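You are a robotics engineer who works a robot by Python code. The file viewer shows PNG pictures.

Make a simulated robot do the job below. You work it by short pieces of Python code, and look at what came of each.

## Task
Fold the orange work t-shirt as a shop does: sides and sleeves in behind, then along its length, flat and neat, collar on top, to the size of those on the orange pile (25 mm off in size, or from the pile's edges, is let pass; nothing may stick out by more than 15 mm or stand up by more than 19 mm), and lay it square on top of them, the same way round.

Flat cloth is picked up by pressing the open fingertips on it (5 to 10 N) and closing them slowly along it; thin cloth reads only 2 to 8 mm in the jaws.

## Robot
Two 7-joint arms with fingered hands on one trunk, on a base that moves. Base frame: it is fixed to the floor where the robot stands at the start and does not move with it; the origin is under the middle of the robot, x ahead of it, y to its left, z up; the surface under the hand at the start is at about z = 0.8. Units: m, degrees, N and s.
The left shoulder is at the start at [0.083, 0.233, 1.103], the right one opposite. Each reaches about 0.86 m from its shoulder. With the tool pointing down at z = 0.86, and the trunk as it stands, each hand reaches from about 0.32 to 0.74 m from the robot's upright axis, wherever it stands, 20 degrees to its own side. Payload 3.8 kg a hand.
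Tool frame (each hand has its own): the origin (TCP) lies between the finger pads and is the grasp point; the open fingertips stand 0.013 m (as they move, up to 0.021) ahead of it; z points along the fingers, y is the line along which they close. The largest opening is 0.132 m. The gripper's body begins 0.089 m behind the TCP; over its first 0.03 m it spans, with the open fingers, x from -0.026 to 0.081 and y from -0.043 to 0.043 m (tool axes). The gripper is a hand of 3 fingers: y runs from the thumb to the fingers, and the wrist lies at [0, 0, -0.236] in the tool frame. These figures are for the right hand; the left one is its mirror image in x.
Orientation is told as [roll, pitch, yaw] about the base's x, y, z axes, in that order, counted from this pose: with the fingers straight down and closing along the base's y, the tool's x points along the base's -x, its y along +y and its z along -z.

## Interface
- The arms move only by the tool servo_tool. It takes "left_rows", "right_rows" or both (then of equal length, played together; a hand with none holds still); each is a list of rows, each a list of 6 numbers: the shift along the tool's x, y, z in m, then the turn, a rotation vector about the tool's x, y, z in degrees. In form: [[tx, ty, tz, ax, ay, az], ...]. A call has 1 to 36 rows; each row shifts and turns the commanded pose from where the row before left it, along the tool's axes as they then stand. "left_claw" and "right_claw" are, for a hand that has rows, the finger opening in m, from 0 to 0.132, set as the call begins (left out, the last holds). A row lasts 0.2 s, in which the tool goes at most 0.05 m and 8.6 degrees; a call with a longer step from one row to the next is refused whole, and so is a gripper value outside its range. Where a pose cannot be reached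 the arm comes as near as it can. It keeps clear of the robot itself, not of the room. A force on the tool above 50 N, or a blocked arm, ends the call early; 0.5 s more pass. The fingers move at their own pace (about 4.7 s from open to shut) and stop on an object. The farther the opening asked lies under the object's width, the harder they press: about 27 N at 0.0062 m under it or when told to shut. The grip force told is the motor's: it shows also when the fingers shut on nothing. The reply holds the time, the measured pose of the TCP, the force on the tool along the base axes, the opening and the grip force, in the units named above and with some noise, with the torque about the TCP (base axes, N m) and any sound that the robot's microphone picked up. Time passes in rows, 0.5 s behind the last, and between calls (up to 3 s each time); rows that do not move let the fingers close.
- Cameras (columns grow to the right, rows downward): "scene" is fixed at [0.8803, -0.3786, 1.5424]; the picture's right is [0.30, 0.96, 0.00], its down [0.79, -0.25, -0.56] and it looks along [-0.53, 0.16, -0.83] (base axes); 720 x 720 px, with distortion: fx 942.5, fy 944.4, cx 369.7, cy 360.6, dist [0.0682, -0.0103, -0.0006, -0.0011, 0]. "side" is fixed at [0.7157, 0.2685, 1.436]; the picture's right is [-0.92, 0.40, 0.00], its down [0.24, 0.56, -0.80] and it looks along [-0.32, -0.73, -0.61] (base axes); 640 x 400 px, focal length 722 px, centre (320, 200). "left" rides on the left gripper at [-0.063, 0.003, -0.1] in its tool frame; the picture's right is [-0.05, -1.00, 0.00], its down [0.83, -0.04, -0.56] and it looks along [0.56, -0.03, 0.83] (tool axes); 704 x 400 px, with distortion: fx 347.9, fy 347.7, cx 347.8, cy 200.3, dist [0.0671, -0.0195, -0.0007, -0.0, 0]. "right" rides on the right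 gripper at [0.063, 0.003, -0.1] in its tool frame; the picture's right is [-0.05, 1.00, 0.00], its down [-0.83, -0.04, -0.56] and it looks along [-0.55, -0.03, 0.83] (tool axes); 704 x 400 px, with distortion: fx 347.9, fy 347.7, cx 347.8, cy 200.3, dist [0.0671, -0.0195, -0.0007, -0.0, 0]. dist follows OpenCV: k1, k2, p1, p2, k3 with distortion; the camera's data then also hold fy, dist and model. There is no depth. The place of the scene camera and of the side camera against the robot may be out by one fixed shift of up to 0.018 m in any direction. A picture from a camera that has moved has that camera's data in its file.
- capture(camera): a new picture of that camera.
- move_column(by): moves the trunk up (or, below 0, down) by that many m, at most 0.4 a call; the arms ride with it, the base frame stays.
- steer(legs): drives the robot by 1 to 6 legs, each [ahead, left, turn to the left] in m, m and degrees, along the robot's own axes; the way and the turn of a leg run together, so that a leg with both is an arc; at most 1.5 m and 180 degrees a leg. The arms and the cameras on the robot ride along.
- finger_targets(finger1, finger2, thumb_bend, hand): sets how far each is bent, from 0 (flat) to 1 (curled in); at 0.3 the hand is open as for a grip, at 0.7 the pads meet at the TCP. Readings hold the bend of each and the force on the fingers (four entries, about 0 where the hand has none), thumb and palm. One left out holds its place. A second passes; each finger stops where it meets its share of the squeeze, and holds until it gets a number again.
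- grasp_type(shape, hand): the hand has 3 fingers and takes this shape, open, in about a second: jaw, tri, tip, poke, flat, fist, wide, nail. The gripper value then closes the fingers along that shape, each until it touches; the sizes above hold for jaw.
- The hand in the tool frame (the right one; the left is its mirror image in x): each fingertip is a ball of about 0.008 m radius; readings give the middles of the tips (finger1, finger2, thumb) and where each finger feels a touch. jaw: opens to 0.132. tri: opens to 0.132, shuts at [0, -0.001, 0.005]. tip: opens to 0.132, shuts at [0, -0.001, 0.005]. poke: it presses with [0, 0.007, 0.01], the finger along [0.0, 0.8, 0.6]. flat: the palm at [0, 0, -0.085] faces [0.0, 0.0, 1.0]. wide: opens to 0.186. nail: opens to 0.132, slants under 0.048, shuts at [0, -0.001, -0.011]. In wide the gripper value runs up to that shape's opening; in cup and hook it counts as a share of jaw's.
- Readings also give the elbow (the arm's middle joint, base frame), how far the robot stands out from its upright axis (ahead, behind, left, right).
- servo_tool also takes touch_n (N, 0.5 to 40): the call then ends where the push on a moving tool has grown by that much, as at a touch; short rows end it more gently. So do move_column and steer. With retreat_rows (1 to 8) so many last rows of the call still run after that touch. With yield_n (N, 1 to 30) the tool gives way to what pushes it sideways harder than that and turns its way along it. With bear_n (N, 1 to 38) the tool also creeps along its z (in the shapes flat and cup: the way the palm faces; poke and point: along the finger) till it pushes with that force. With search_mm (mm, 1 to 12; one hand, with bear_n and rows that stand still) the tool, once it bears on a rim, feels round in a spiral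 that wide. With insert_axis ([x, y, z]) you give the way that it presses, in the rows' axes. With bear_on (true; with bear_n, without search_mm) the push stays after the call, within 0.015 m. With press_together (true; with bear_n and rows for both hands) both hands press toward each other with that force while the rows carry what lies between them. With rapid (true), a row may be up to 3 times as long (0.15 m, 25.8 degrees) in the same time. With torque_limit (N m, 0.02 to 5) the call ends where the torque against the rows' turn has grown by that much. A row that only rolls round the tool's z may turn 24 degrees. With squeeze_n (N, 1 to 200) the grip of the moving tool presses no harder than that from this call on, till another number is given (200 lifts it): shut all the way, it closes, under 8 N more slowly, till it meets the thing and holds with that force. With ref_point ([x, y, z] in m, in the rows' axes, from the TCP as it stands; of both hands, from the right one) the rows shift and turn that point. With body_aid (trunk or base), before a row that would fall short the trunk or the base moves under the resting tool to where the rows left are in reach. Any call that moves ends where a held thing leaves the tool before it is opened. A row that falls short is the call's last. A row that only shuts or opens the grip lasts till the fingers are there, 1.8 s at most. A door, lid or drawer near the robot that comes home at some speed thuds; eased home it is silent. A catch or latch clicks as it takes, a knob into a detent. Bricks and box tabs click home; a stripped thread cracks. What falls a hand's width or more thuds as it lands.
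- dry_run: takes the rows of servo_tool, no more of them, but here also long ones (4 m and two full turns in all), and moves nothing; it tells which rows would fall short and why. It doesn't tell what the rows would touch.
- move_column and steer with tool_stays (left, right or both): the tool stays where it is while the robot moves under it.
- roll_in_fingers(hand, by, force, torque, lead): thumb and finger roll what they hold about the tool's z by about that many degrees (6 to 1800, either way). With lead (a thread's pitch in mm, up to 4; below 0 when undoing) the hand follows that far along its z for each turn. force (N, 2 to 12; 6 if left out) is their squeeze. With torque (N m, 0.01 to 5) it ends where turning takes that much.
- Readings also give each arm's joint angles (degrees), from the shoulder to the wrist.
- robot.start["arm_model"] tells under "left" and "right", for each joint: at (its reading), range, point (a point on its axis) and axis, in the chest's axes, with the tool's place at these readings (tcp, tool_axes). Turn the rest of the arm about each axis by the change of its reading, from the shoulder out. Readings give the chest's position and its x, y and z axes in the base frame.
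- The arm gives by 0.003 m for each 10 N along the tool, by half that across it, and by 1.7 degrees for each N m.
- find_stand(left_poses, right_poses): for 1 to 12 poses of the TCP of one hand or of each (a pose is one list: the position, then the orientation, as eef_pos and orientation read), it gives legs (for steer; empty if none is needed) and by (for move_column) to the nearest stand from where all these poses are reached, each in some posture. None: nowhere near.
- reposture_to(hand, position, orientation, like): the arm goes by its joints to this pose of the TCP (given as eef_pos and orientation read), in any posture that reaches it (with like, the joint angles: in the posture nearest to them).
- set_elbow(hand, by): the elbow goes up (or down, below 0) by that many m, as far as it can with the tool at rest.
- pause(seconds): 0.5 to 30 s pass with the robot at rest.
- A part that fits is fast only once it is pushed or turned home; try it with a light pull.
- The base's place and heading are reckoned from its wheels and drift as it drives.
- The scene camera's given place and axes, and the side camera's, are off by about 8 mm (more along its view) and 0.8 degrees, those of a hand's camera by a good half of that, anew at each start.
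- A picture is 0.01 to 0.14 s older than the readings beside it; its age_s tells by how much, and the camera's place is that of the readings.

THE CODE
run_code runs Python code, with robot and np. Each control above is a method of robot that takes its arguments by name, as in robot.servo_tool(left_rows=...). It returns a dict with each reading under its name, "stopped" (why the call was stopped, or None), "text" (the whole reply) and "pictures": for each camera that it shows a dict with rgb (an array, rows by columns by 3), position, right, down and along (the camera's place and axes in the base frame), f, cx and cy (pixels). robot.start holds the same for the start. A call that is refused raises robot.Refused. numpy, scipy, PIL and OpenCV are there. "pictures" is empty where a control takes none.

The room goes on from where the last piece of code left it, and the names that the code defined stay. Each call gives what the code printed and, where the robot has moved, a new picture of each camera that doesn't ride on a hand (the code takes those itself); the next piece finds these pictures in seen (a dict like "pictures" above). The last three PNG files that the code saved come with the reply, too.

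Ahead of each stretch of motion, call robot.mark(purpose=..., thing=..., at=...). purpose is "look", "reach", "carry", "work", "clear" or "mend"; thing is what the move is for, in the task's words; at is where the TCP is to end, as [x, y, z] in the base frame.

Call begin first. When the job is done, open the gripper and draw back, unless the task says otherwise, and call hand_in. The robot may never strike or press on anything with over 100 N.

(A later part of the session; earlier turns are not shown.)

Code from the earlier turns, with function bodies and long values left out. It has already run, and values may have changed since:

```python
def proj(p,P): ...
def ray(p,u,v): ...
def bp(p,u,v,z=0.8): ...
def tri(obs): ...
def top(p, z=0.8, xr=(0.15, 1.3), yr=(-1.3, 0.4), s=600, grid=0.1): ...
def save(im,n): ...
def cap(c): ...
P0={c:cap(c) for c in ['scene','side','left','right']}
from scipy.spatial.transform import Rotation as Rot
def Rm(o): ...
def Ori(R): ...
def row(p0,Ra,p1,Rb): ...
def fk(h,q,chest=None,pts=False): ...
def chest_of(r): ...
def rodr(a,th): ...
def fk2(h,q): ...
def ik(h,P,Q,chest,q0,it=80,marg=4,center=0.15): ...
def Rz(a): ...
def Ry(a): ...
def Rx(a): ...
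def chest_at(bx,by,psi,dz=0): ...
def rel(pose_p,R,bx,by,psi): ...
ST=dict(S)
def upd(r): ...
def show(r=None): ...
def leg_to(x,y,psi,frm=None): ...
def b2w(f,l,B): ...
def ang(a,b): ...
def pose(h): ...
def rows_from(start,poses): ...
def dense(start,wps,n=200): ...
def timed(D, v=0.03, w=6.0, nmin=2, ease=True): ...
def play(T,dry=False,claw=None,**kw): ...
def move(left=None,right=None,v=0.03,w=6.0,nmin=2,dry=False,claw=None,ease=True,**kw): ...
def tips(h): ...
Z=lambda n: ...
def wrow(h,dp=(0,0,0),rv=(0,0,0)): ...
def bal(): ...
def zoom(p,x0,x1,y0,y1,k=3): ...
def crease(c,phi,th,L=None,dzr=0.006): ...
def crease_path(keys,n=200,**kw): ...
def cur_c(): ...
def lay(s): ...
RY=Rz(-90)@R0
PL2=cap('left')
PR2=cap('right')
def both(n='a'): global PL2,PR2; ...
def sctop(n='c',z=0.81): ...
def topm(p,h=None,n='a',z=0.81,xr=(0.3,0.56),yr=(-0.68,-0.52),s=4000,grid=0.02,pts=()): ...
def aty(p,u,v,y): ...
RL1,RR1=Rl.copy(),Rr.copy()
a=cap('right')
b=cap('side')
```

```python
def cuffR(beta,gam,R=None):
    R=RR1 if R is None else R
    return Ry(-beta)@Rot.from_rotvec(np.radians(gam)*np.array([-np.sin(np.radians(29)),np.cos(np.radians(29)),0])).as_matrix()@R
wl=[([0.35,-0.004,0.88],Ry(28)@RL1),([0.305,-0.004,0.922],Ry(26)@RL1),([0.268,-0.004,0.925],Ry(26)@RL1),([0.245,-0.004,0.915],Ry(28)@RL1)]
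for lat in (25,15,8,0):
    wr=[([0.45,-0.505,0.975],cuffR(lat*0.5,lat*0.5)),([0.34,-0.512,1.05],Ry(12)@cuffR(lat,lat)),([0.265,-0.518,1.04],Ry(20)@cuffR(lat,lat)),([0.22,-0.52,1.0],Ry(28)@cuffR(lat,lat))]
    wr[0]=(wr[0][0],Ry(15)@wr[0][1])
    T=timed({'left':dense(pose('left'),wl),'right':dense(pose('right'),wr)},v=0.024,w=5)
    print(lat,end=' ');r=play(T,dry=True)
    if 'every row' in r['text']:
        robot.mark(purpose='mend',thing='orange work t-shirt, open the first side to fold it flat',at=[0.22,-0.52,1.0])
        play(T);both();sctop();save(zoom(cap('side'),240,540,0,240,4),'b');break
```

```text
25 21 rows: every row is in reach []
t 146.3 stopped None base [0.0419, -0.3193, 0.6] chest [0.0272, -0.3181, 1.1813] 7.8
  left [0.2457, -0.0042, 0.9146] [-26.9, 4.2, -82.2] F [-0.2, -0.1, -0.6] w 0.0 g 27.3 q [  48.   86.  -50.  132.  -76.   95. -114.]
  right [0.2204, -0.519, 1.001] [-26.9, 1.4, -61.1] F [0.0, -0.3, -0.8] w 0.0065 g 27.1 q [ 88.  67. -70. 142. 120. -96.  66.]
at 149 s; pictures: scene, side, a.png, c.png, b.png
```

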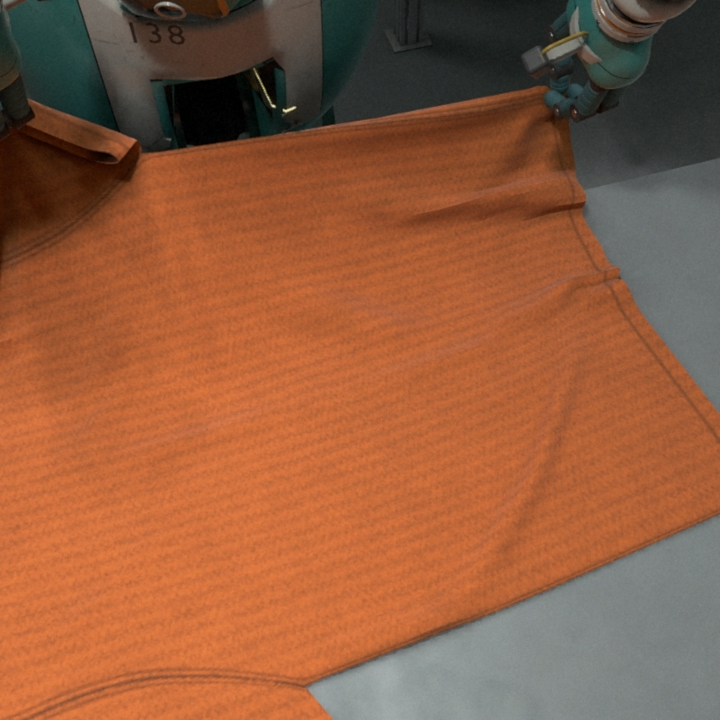

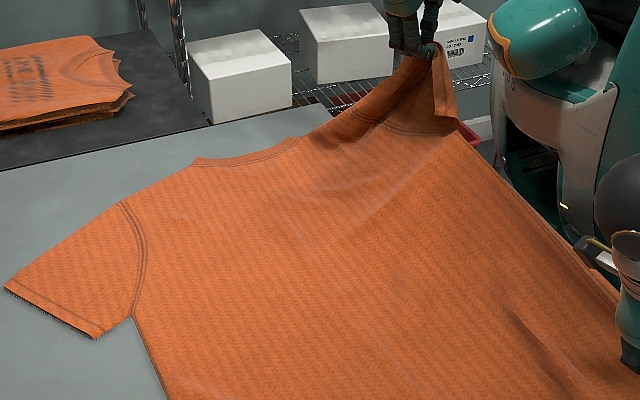

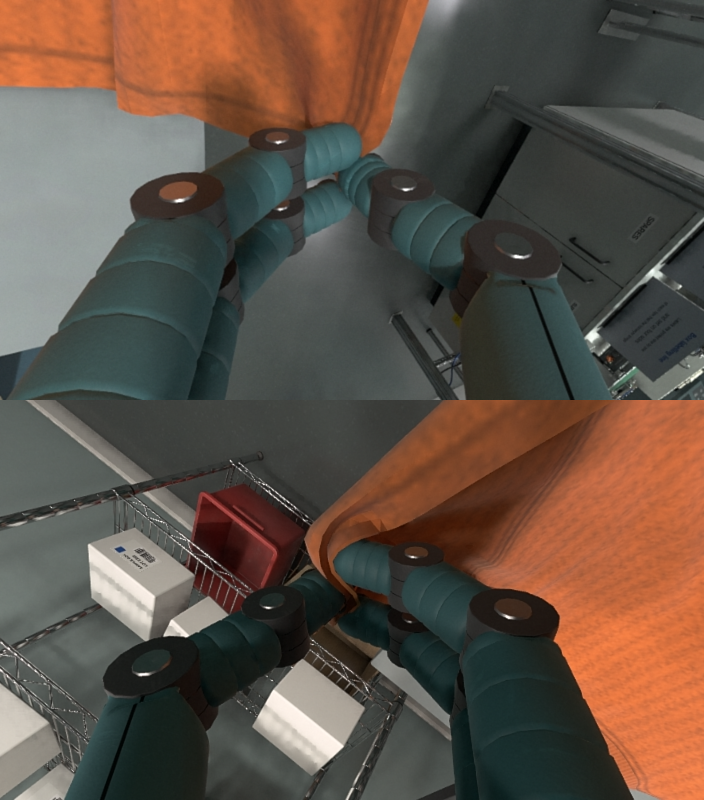

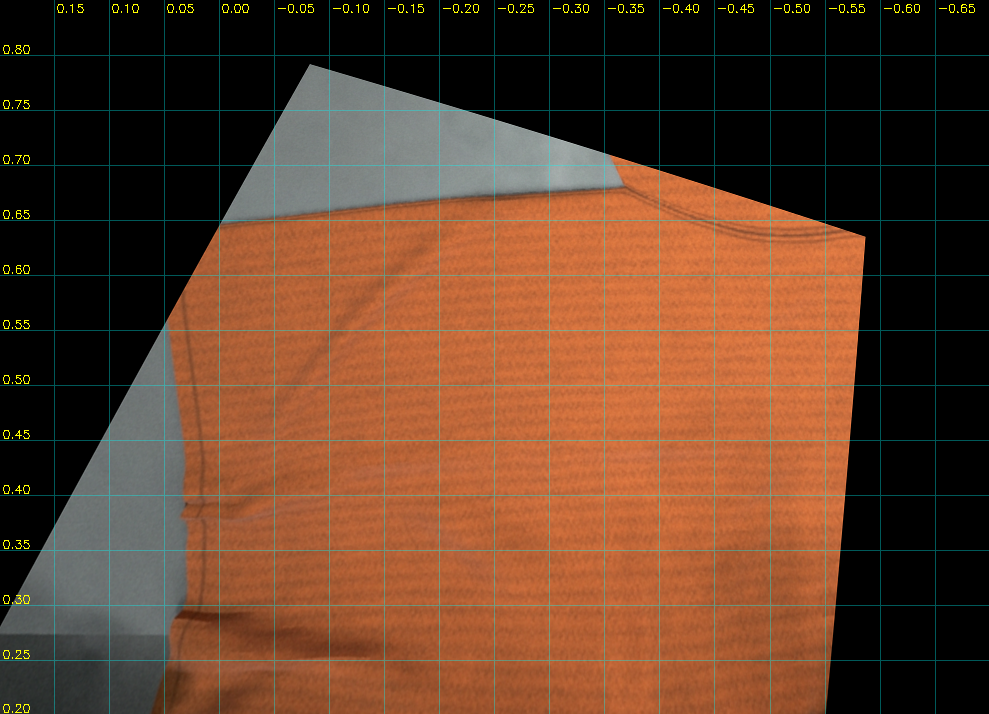

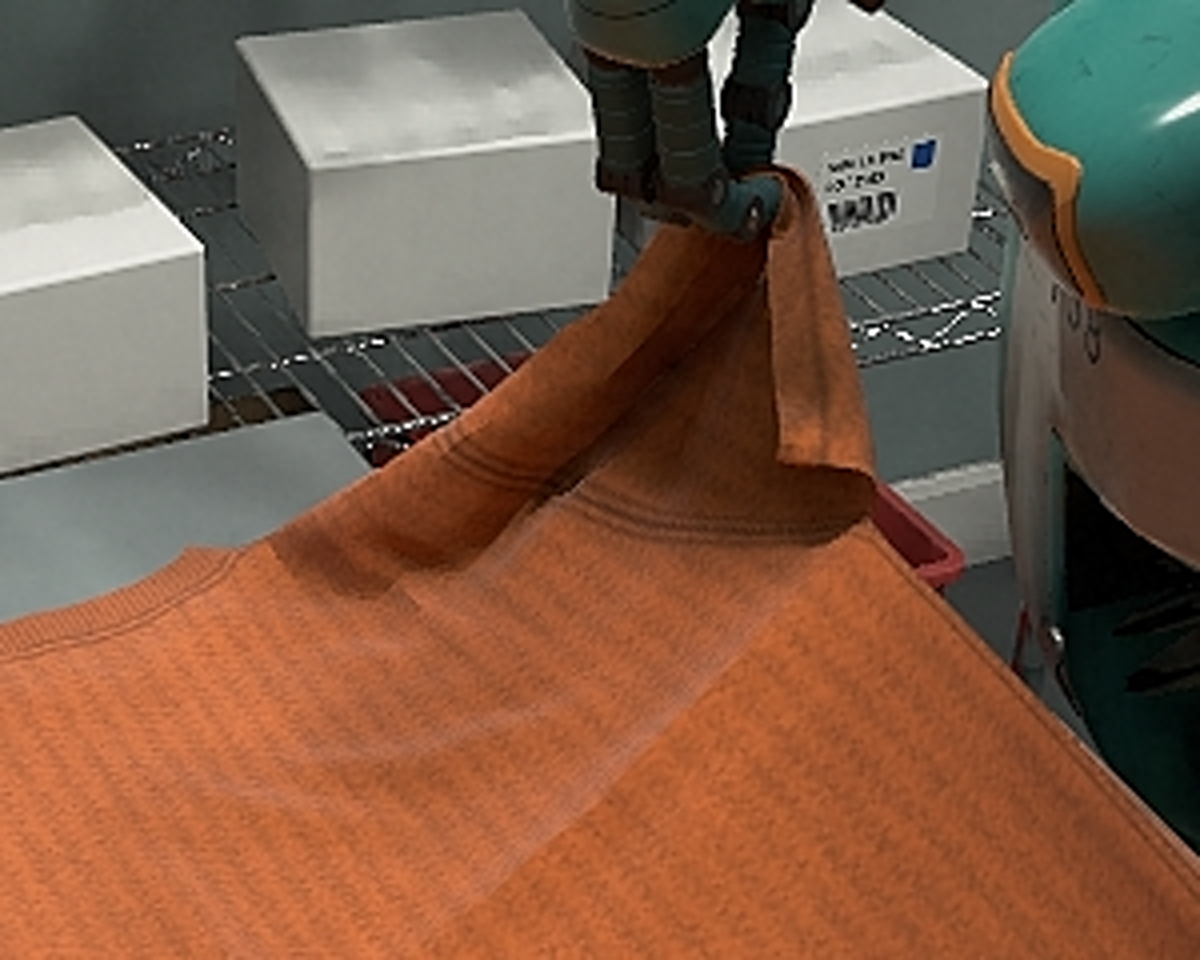

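```python
wl=[([0.248,-0.012,0.90],Ry(28)@RL1),([0.283,-0.028,0.912],Ry(28)@RL1),([0.322,-0.03,0.888],Ry(30)@RL1),([0.352,-0.02,0.86],Ry(32)@RL1)]
wr=[([0.228,-0.53,0.965],Ry(28)@cuffR(25,25)),([0.30,-0.55,0.985],Ry(20)@cuffR(25,30)),([0.38,-0.552,0.955],Ry(10)@cuffR(15,28)),([0.46,-0.538,0.895],cuffR(0,26))]
T=timed({'left':dense(pose('left'),wl),'right':dense(pose('right'),wr)},v=0.02,w=4)
r=play(T,dry=True)
if 'every row' in r['text']:
    robot.mark(purpose='work',thing='orange work t-shirt, fold the first side and sleeve in',at=[0.524,-0.51,0.838])
    play(T);both();sctop();topm(PR2,'right','b',z=0.812,xr=(0.24,0.64),yr=(-0.72,-0.42),s=2200)
```

```text
18 rows: every row is in reach []
t 156.9 stopped None base [0.0419, -0.3193, 0.6] chest [0.0268, -0.3181, 1.1814] 7.7
  left [0.3516, -0.0202, 0.8598] [-30.8, 4.6, -82.9] F [0.3, 0.3, 0.1] w 0.0 g 26.8 q [  56.   66.  -58.  103.  -82.  103. -124.]
  right [0.4601, -0.5379, 0.8941] [-25.1, 0.2, -60.7] F [-0.6, -0.3, -0.5] w 0.0065 g 26.3 q [  82.   51.  -79.   88.   98. -101.   25.]
at 158 s; pictures: scene, side, a.png, c.png, b.png
```

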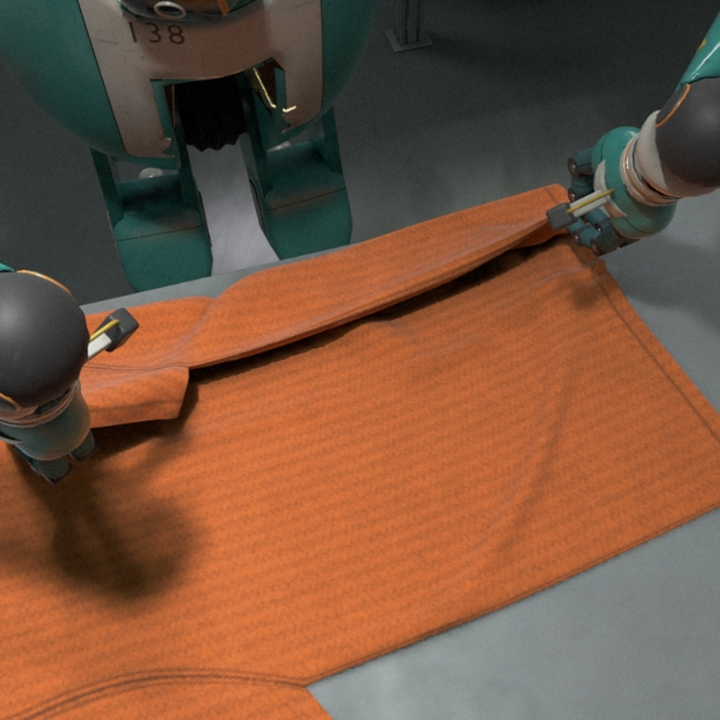

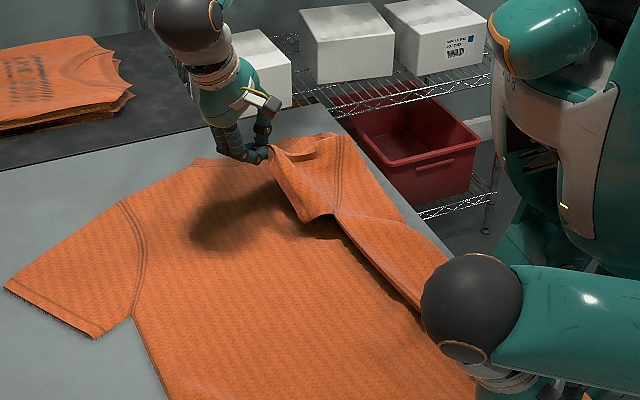

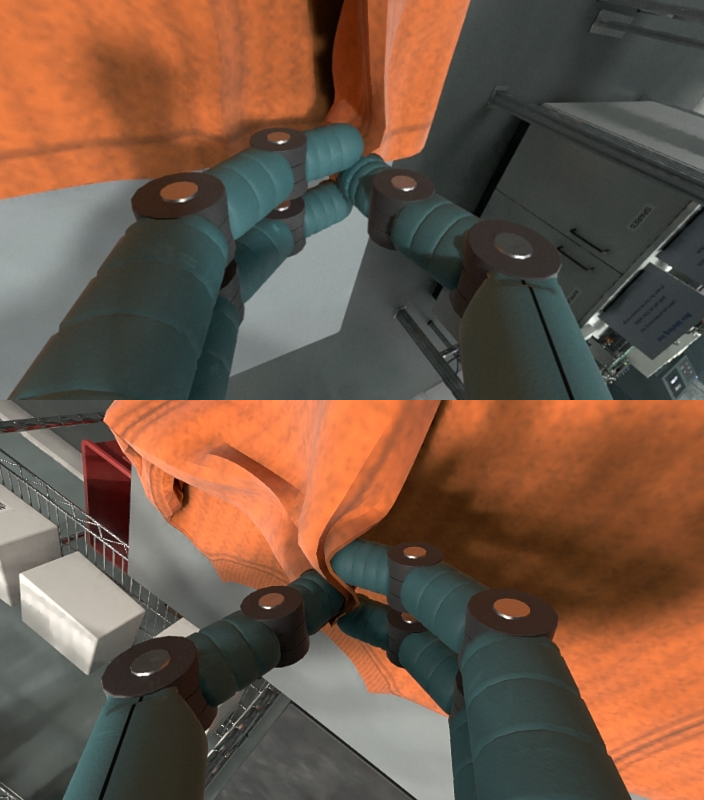

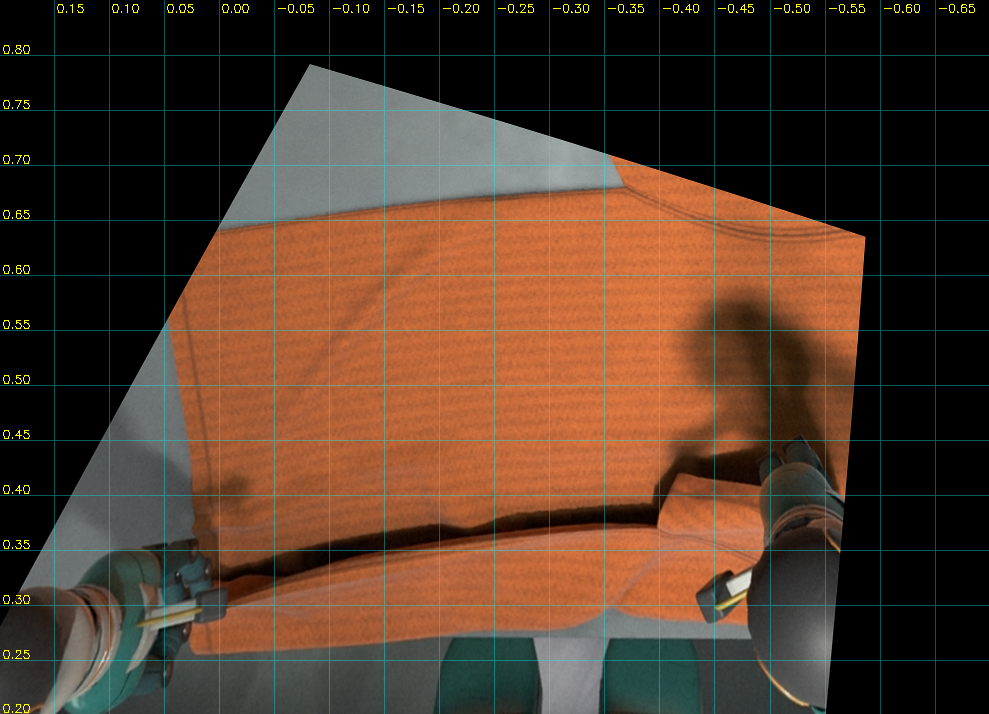

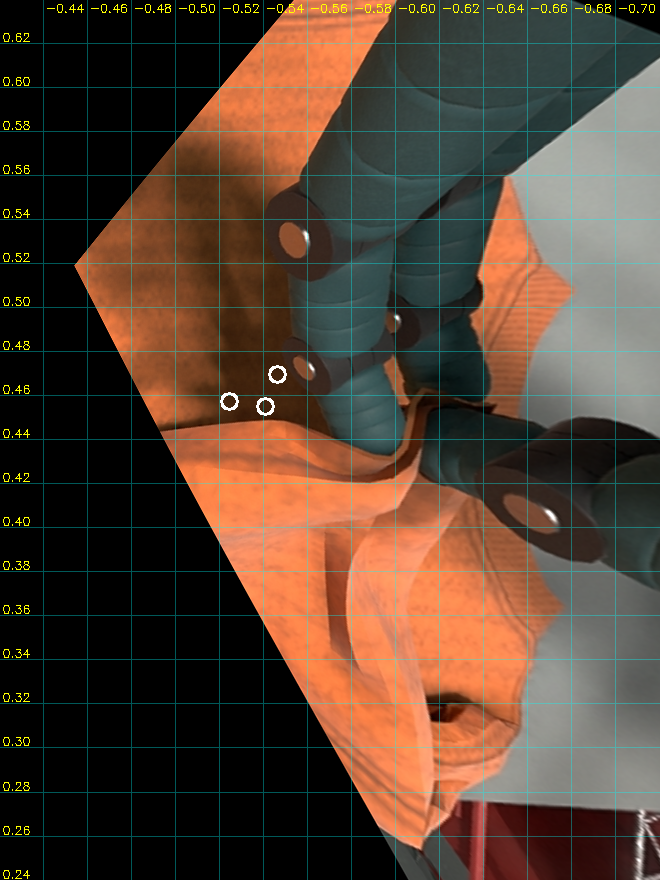

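```python
wl=[([0.365,-0.012,0.843],Ry(32)@RL1),([0.374,-0.006,0.832],Ry(32)@RL1)]
wr=[([0.50,-0.523,0.862],cuffR(0,26)),([0.53,-0.508,0.838],cuffR(0,26))]
r=move(wl,wr,v=0.014,dry=True)
if 'every row' in r['text']:
    move(wl,wr,v=0.014);both();sctop();topm(PR2,'right','b',z=0.812,xr=(0.24,0.64),yr=(-0.72,-0.42),s=2200)
```

```text
9 rows: every row is in reach []
t 159.9 stopped None base [0.0419, -0.3193, 0.6] chest [0.0269, -0.318, 1.1814] 7.7
  left [0.3739, -0.0061, 0.8319] [-31.0, 4.6, -82.5] F [-0.4, -0.4, 0.4] w 0.0 g 27.4 q [  55.   63.  -59.   94.  -85.  102. -130.]
  right [0.5297, -0.5083, 0.8381] [-25.2, 0.3, -61.1] F [-0.7, -0.7, -0.5] w 0.0065 g 27.1 q [ 82.  34. -81.  57.  93. -99.  11.]
at 160 s; pictures: scene, side, a.png, c.png, b.png
```

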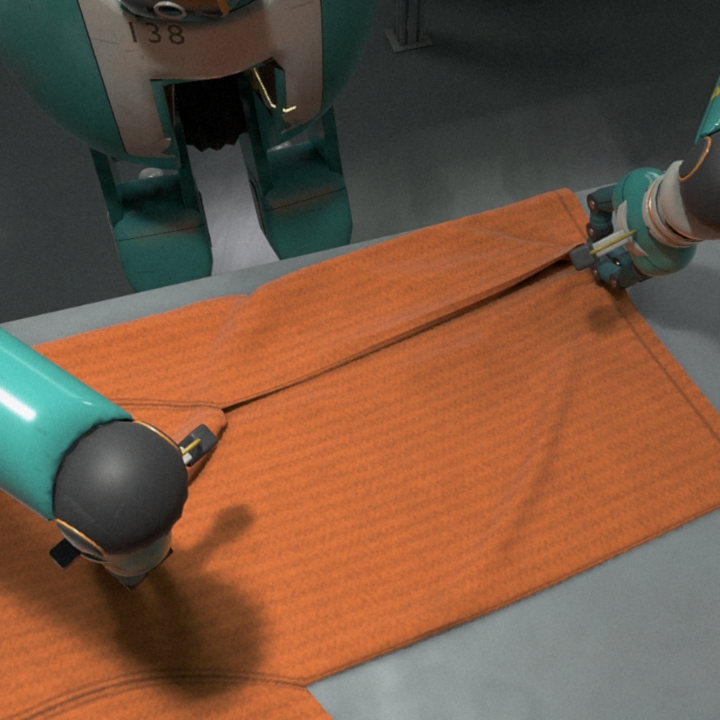

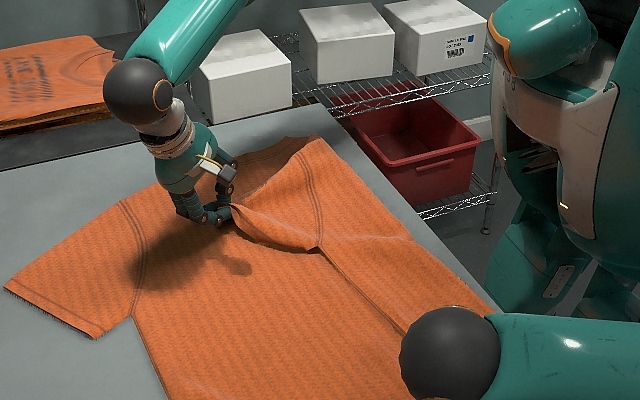

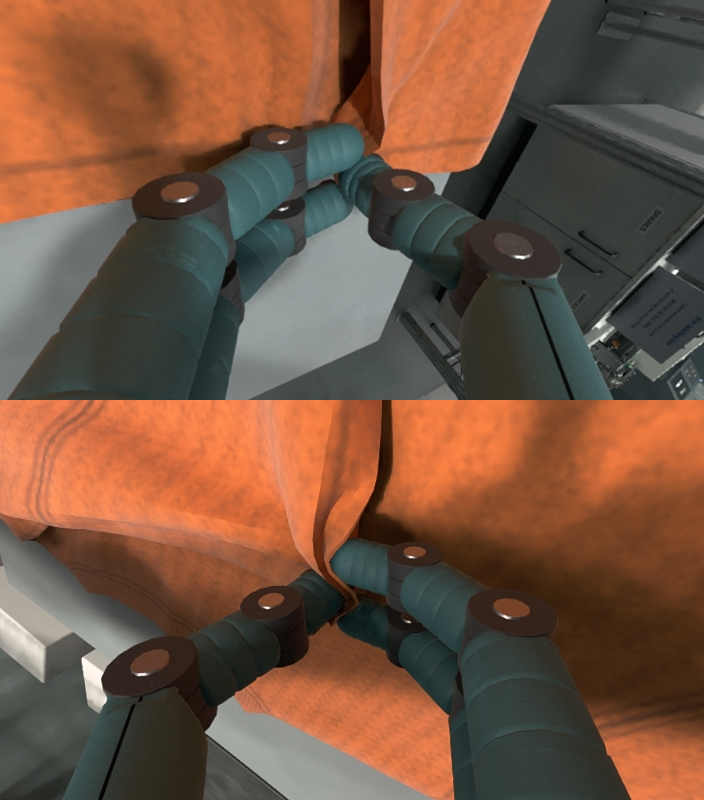

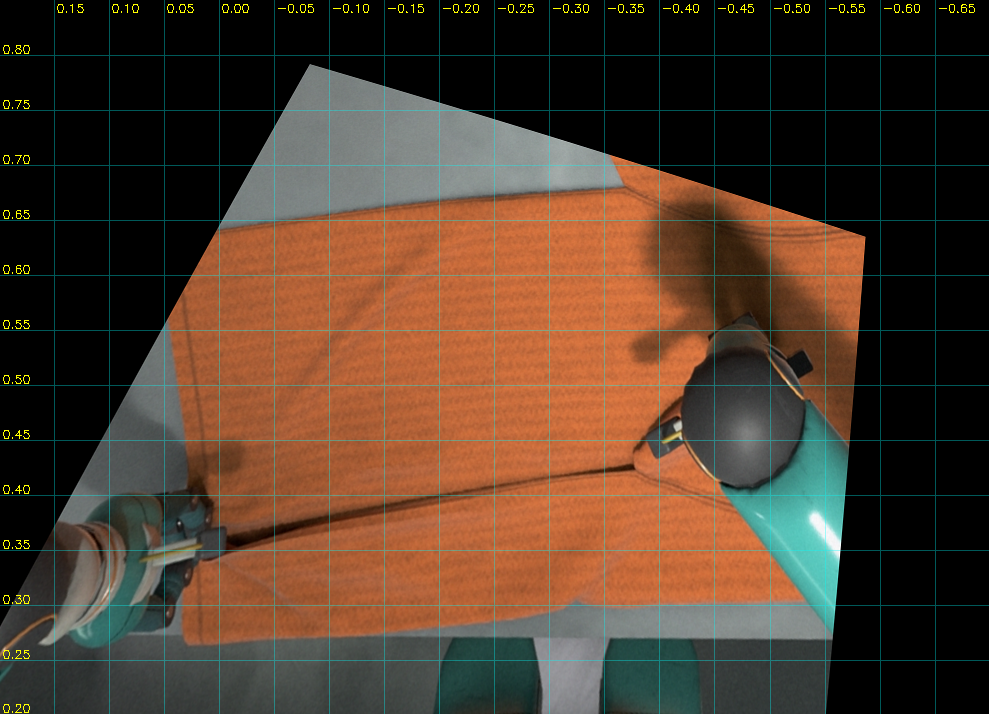

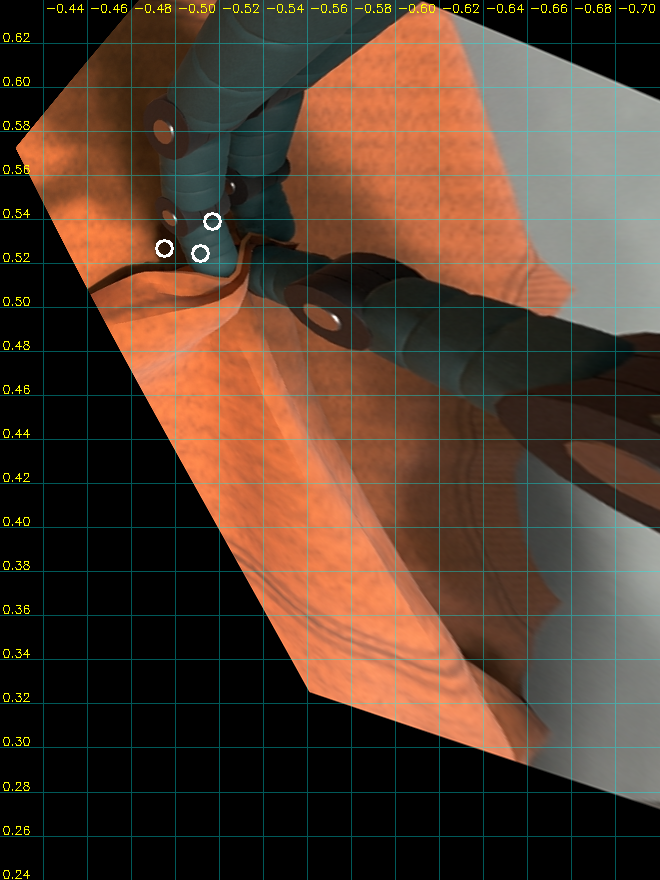

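```python
robot.mark(purpose='clear',thing='orange work t-shirt',at=[0.58,-0.49,0.90])
move([([0.376,-0.006,0.829],Ry(32)@RL1)],[([0.541,-0.503,0.833],cuffR(0,26))],v=0.008)
pl,Rl=pose('left');pr,Rr=pose('right')
n=np.array([0.87,0.48,0])
T={'left':[(pl,Rl)]*2+[(pl+[0.004*k,0,0.002*k],Rl) for k in range(1,6)],'right':[(pr,Rr)]*2+[(pr+n*0.005*k+[0,0,0.002*k],Rr) for k in range(1,6)]}
play(T,claw={'left':0.045,'right':0.045})
pl,Rl=pose('left');pr,Rr=pose('right')
wl=[(pl+[0.02,0,0.03],Rl),([0.48,-0.02,0.93],RY)];wr=[(pr+[0.012,0.005,0.03],Rr),([0.60,-0.50,0.95],RY)]
r=move(wl,wr,dry=True)
if 'every row' in r['text']: move(wl,wr)
both();sctop();topm(PR2,'right','b',z=0.81,xr=(0.26,0.86),yr=(-0.74,-0.40),s=1700)
```

```text
t 161.0 stopped None base [0.042, -0.3193, 0.6] chest [0.0268, -0.3181, 1.1814] 7.7
  left [0.3762, -0.0062, 0.8293] [-31.0, 4.6, -83.0] F [-0.2, 0.2, -0.3] w 0.0 g 26.8 q [  56.   62.  -59.   94.  -85.  103. -130.]
  right [0.5407, -0.5023, 0.8335] [-25.1, 0.3, -61.0] F [-0.5, -0.5, -0.4] w 0.0065 g 27.1 q [ 82.  30. -81.  51.  93. -99.   8.]
t 163.7 stopped None base [0.0419, -0.3193, 0.6] chest [0.0269, -0.3179, 1.1815] 7.7
  left [0.3965, -0.0053, 0.8389] [-31.0, 4.6, -82.9] F [-0.2, 0.2, -0.3] w 0.0452 g 0.0 q [  61.   62.  -64.   89.  -83.  102. -132.]
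  right [0.5629, -0.4906, 0.8431] [-25.1, 0.4, -61.1] F [-0.4, -0.3, -0.3] w 0.0466 g 0.1 q [  85.   24.  -81.   38.   92. -101.    2.]
10 rows: every row is in reach []
t 166.2 stopped None base [0.0419, -0.3193, 0.6] chest [0.0263, -0.3179, 1.1819] 7.5
  left [0.4795, -0.0201, 0.9302] [0.0, 0.0, -90.0] F [0.0, -0.1, -0.5] w 0.0452 g 0.1 q [  68.   72.  -59.  106.  -92.   88. -132.]
  right [0.6, -0.4998, 0.9496] [0.2, -0.4, -89.9] F [-0.3, -0.2, -0.1] w 0.0466 g 0.1 q [ 88.  48. -73.  74.  91. -88.  44.]
at 166 s; pictures: scene, side, a.png, c.png, b.png
```

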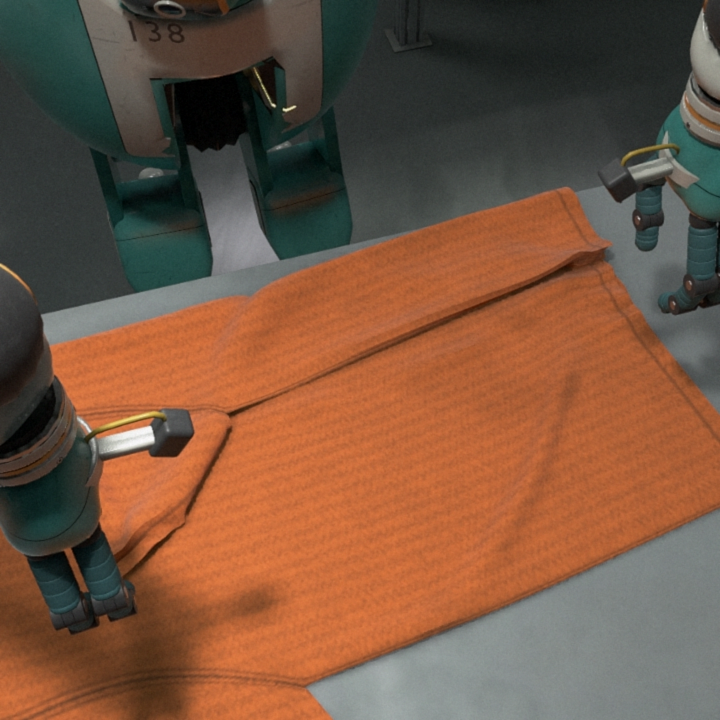

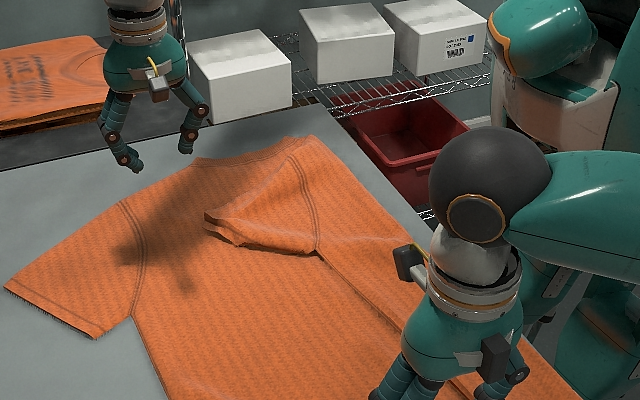

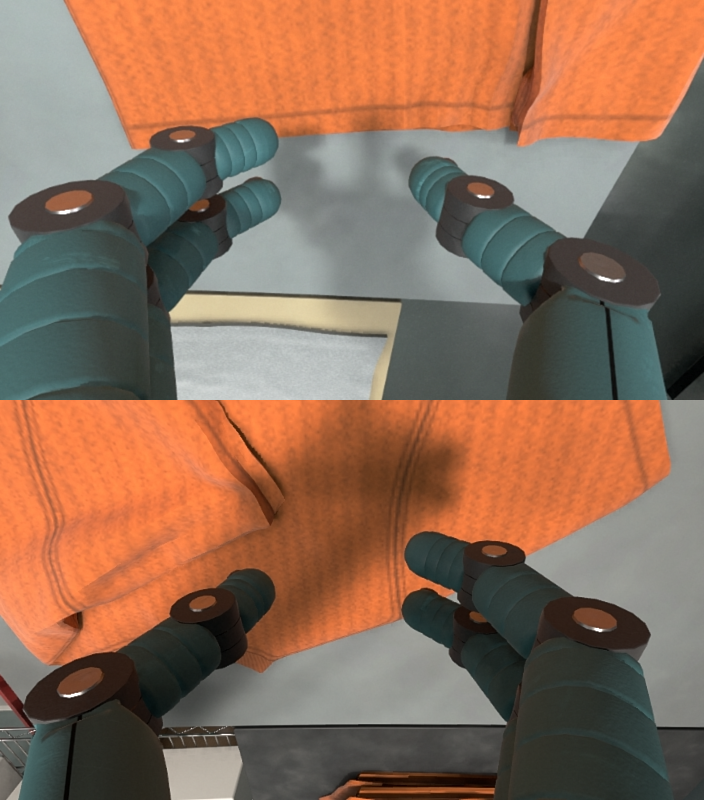

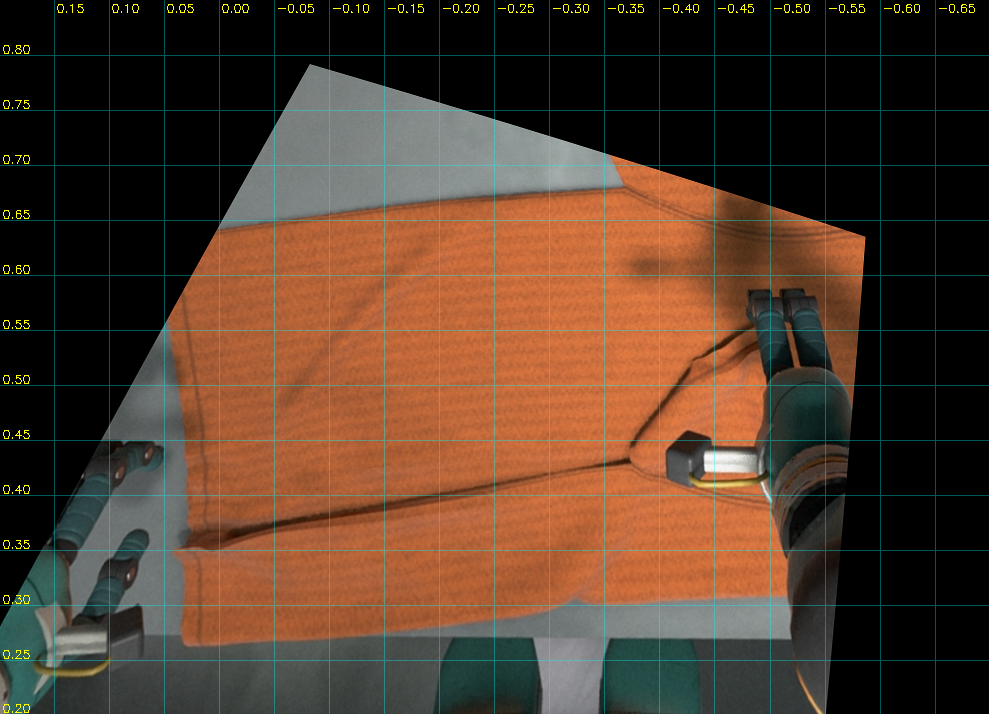

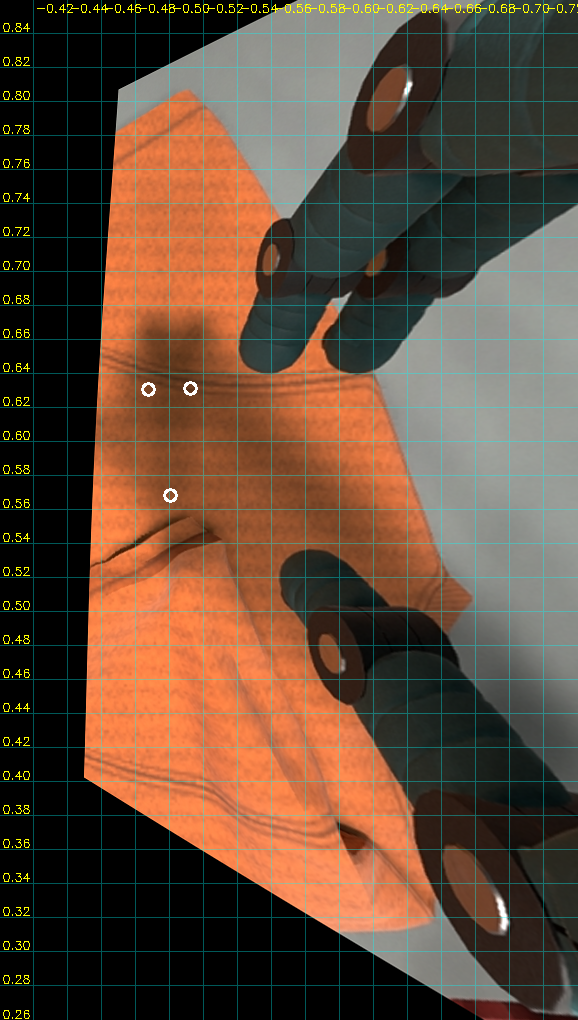

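```python
print('far hem corner',bp(PL2,133,147,0.805),'far edge',bp(PL2,65,0,0.805),'near hem crease',bp(PL2,660,138,0.81),'flap corner',bp(PL2,520,144,0.815))
print('far tip',bp(PR2,671,73,0.808),'cuff',bp(PR2,662,0,0.808),'seam',bp(PR2,403,218,0.808),'collar tip',bp(PR2,264,273,0.808),'corner',bp(PR2,48,262,0.812))
for b in [(0.055,-0.28,20),(0.06,-0.28,15),(0.07,-0.27,15),(0.07,-0.27,10),(0.08,-0.27,12)]:
    ch=chest_at(*b)
    qr,er,ar,_=ik('right',[0.795,-0.505,0.82],RY,ch,ST['right_joint angles'],marg=2)
    ql,el,al,_=ik('left',[0.655,0.005,0.816],RY,ch,ST['left_joint angles'],marg=2)
    print(b,qr.round(),round(er,4),ql.round(),round(el,4),'knee x',round(b[0]+0.186*np.cos(np.radians(b[2]))+0.122*np.sin(np.radians(b[2])),3))
```

```text
far hem corner [0.626 0.03  0.805] far edge [ 0.636 -0.056  0.805] near hem crease [0.273 0.004 0.81 ] flap corner [0.364 0.009 0.815]
far tip [ 0.81  -0.511  0.808] cuff [ 0.786 -0.469  0.808] seam [ 0.642 -0.621  0.808] collar tip [ 0.51  -0.681  0.808] corner [ 0.324 -0.65   0.812]
(0.055, -0.28, 20) [ 94.  69. -71.  52.  94. -84.  24.] 0.0 [ 112.   26.  -83.   39.  -84.   83. -163.] 0.0 knee x 0.272
(0.06, -0.28, 15) [ 98.  60. -72.  45.  92. -85.  22.] 0.0 [ 110.   38.  -84.   55.  -84.   82. -155.] 0.0 knee x 0.271
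(0.07, -0.27, 15) [ 97.  64. -72.  51.  93. -85.  24.] 0.0 [ 110.   40.  -84.   60.  -84.   81. -152.] 0.0 knee x 0.281
(0.07, -0.27, 10) [101.  53. -72.  39.  90. -86.  19.] 0.0 [ 108.   49.  -84.   68.  -84.   80. -147.] 0.0 knee x 0.274
(0.08, -0.27, 12) [ 99.  60. -73.  50.  93. -85.  24.] 0.0 [ 109.   47.  -84.   69.  -84.   80. -147.] 0.0 knee x 0.287
at 166 s; pictures: none, as the robot has not moved
```

```python
print('shirt width by scene',np.linalg.norm(bp(P0['scene'],44,335,0.803)-bp(P0['scene'],542,219,0.803)))
robot.mark(purpose='reach',thing='orange work t-shirt, far hem corner and sleeve tip',at=[0.795,-0.505,0.865])
r=upd(robot.move_column(by=-0.09,tool_stays='both'));show(r)
if r['stopped'] is None:
    r=upd(robot.steer(legs=[leg_to(0.06,-0.28,13)],tool_stays='both'));show(r)
if r['stopped'] is None:
    wl=[([0.62,0.0,0.865],RY)];wr=[([0.74,-0.50,0.92],RY),([0.785,-0.50,0.868],RY)]
    r=move(wl,wr,dry=True)
    if 'every row' in r['text']: move(wl,wr)
both();sctop()
a=topm(PR2,'right','b',z=0.806,xr=(0.66,0.90),yr=(-0.60,-0.42),s=3000);b=topm(PL2,'left','b',z=0.803,xr=(0.50,0.74),yr=(-0.08,0.10),s=3000);save(np.hstack([b[:719],a[:719]]),'b')
```

```text
shirt width by scene 0.5119488542882642
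t 168.2 stopped None base [0.0419, -0.3193, 0.6] chest [0.0792, -0.3175, 1.0898] 25.1
  left [0.4795, -0.0197, 0.9311] [0.2, -0.1, -89.9] F [0.3, -0.1, -0.2] w 0.0452 g 0.1 q [  86.   87.  -45.  118.  -81.   98. -126.]
  right [0.5995, -0.4996, 0.9512] [0.3, -0.1, -89.8] F [-0.5, 0.0, 0.1] w 0.0466 g 0.1 q [109.  62. -64.  90.  96. -99.  54.]
t 171.0 stopped None base [0.0609, -0.2781, 12.8] chest [0.096, -0.2698, 1.0899] 25.1
  left [0.4794, -0.0199, 0.93] [-0.2, -0.2, -90.0] F [0.3, -0.1, -0.4] w 0.0452 g 0.1 q [  97.   62.  -50.  111.  -86.  105. -121.]
  right [0.5991, -0.5002, 0.95] [0.2, -0.3, -90.0] F [-0.1, -0.2, -0.1] w 0.0466 g 0.0 q [ 97.  90. -59. 107. 102. -96.  56.]
10 rows: every row is in reach []
t 173.5 stopped None base [0.0609, -0.2781, 12.8] chest [0.0959, -0.2699, 1.0902] 25.1
  left [0.6201, -0.0001, 0.8647] [-0.1, 0.1, -90.1] F [0.1, -0.3, 0.1] w 0.0452 g 0.1 q [ 102.   47.  -62.   73.  -97.   96. -145.]
  right [0.7848, -0.4995, 0.8681] [0.1, 0.1, -89.9] F [-0.1, -0.2, 0.2] w 0.0466 g 0.0 q [100.  59. -64.  48.  86. -93.  24.]
at 173 s; pictures: scene, side, a.png, c.png, b.png
```

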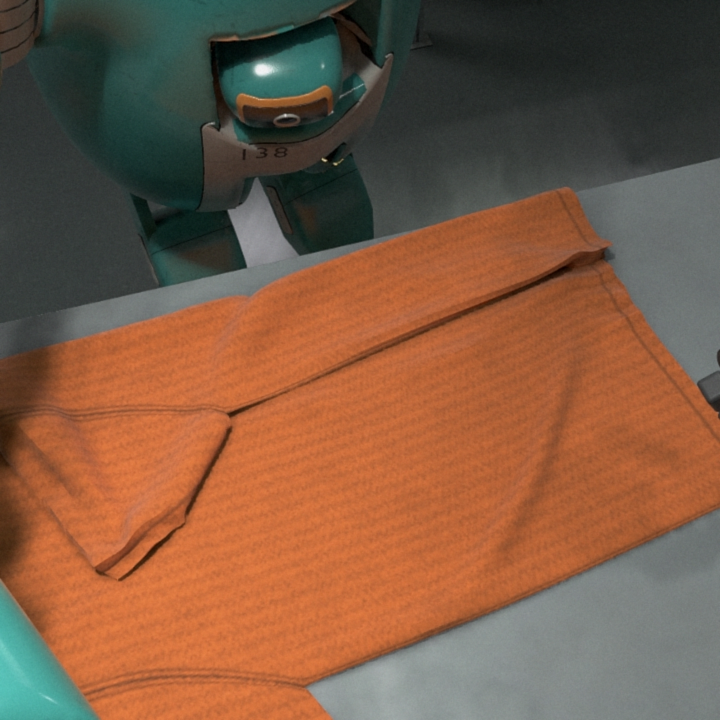

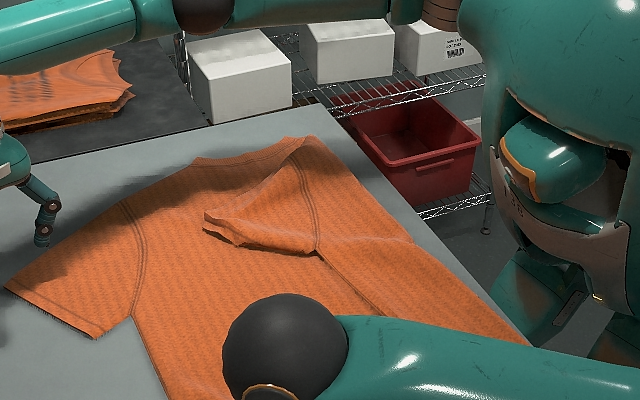

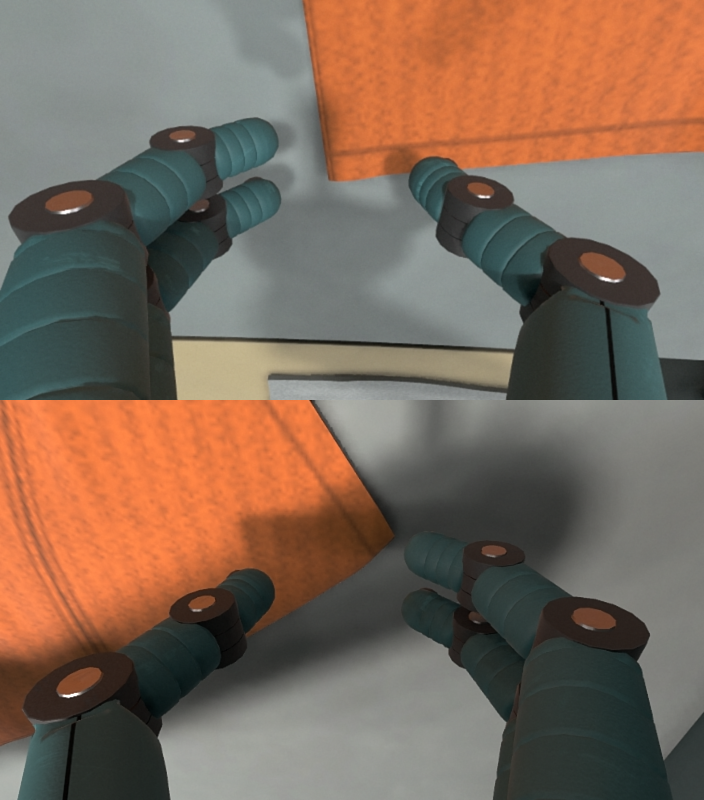

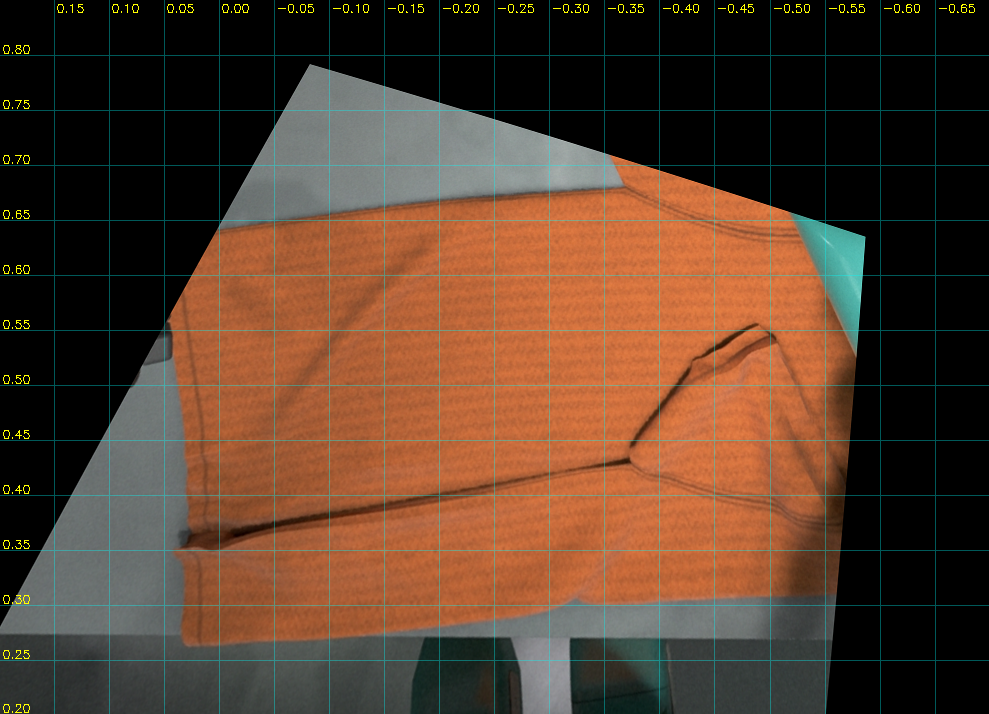

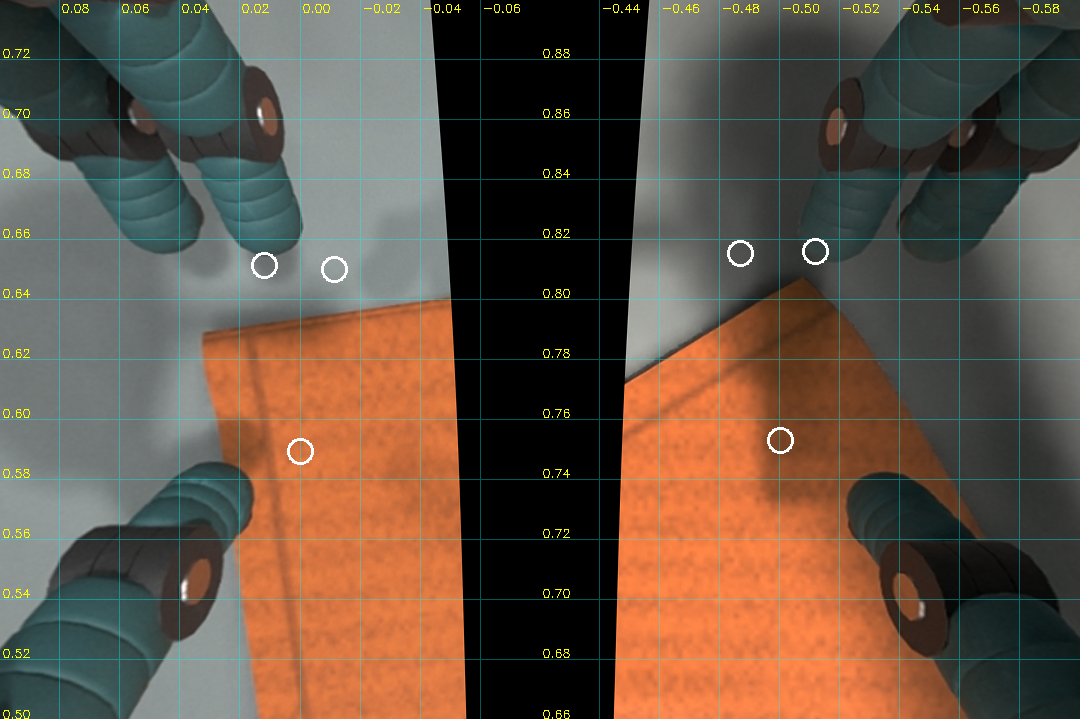

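```python
RL2=Rz(7)@Ry(1.1)@RY; RR2=Ry(2.0)@RY
robot.mark(purpose='reach',thing='orange work t-shirt, far hem corner and sleeve tip',at=[0.796,-0.505,0.82])
move([([0.621,0.005,0.84],RL2),([0.621,0.005,0.821],RL2)],[([0.796,-0.505,0.845],RR2),([0.796,-0.505,0.828],RR2)],v=0.012)
r=upd(robot.servo_tool(left_rows=Z(12),right_rows=Z(12),bear_n=5));show(r);bal();both()
```

```text
t 175.1 stopped None base [0.0609, -0.2781, 12.8] chest [0.096, -0.2699, 1.0902] 25.1
  left [0.621, 0.0049, 0.8215] [-1.1, 0.2, -83.0] F [-0.1, -0.2, 0.1] w 0.0452 g 0.1 q [  98.   45.  -63.   71.  -98.   93. -140.]
  right [0.7961, -0.5053, 0.828] [-1.9, -0.1, -90.0] F [-0.3, -0.4, -0.1] w 0.0466 g 0.0 q [100.  52. -64.  33.  85. -91.  16.]
t 178.0 stopped None base [0.0609, -0.2781, 12.8] chest [0.0955, -0.27, 1.0902] 25.0
  left [0.621, 0.0046, 0.8117] [-1.0, 0.2, -83.0] F [0.5, 0.3, 4.9] w 0.0442 g 0.0 q [  97.   45.  -63.   70.  -99.   92. -140.]
  right [0.7962, -0.5057, 0.8212] [-1.7, 0.0, -90.1] F [0.2, -0.9, 3.5] w 0.0456 g 0.0 q [ 99.  52. -64.  33.  85. -90.  16.]
left F [0.5 0.3 4.9] T [ 0.04  0.11 -0.01] cop [-0.022  0.008] ff [0.0, 1.6, 0.0, 0.0, 0.0, 0.1]
right F [ 0.2 -0.9  3.5] T [ 0.08 -0.16 -0.02] cop [0.046 0.023] ff [2.2, 1.0, 0.0, 0.0, 0.0, 0.0]
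at 178 s; pictures: scene, side, a.png
```

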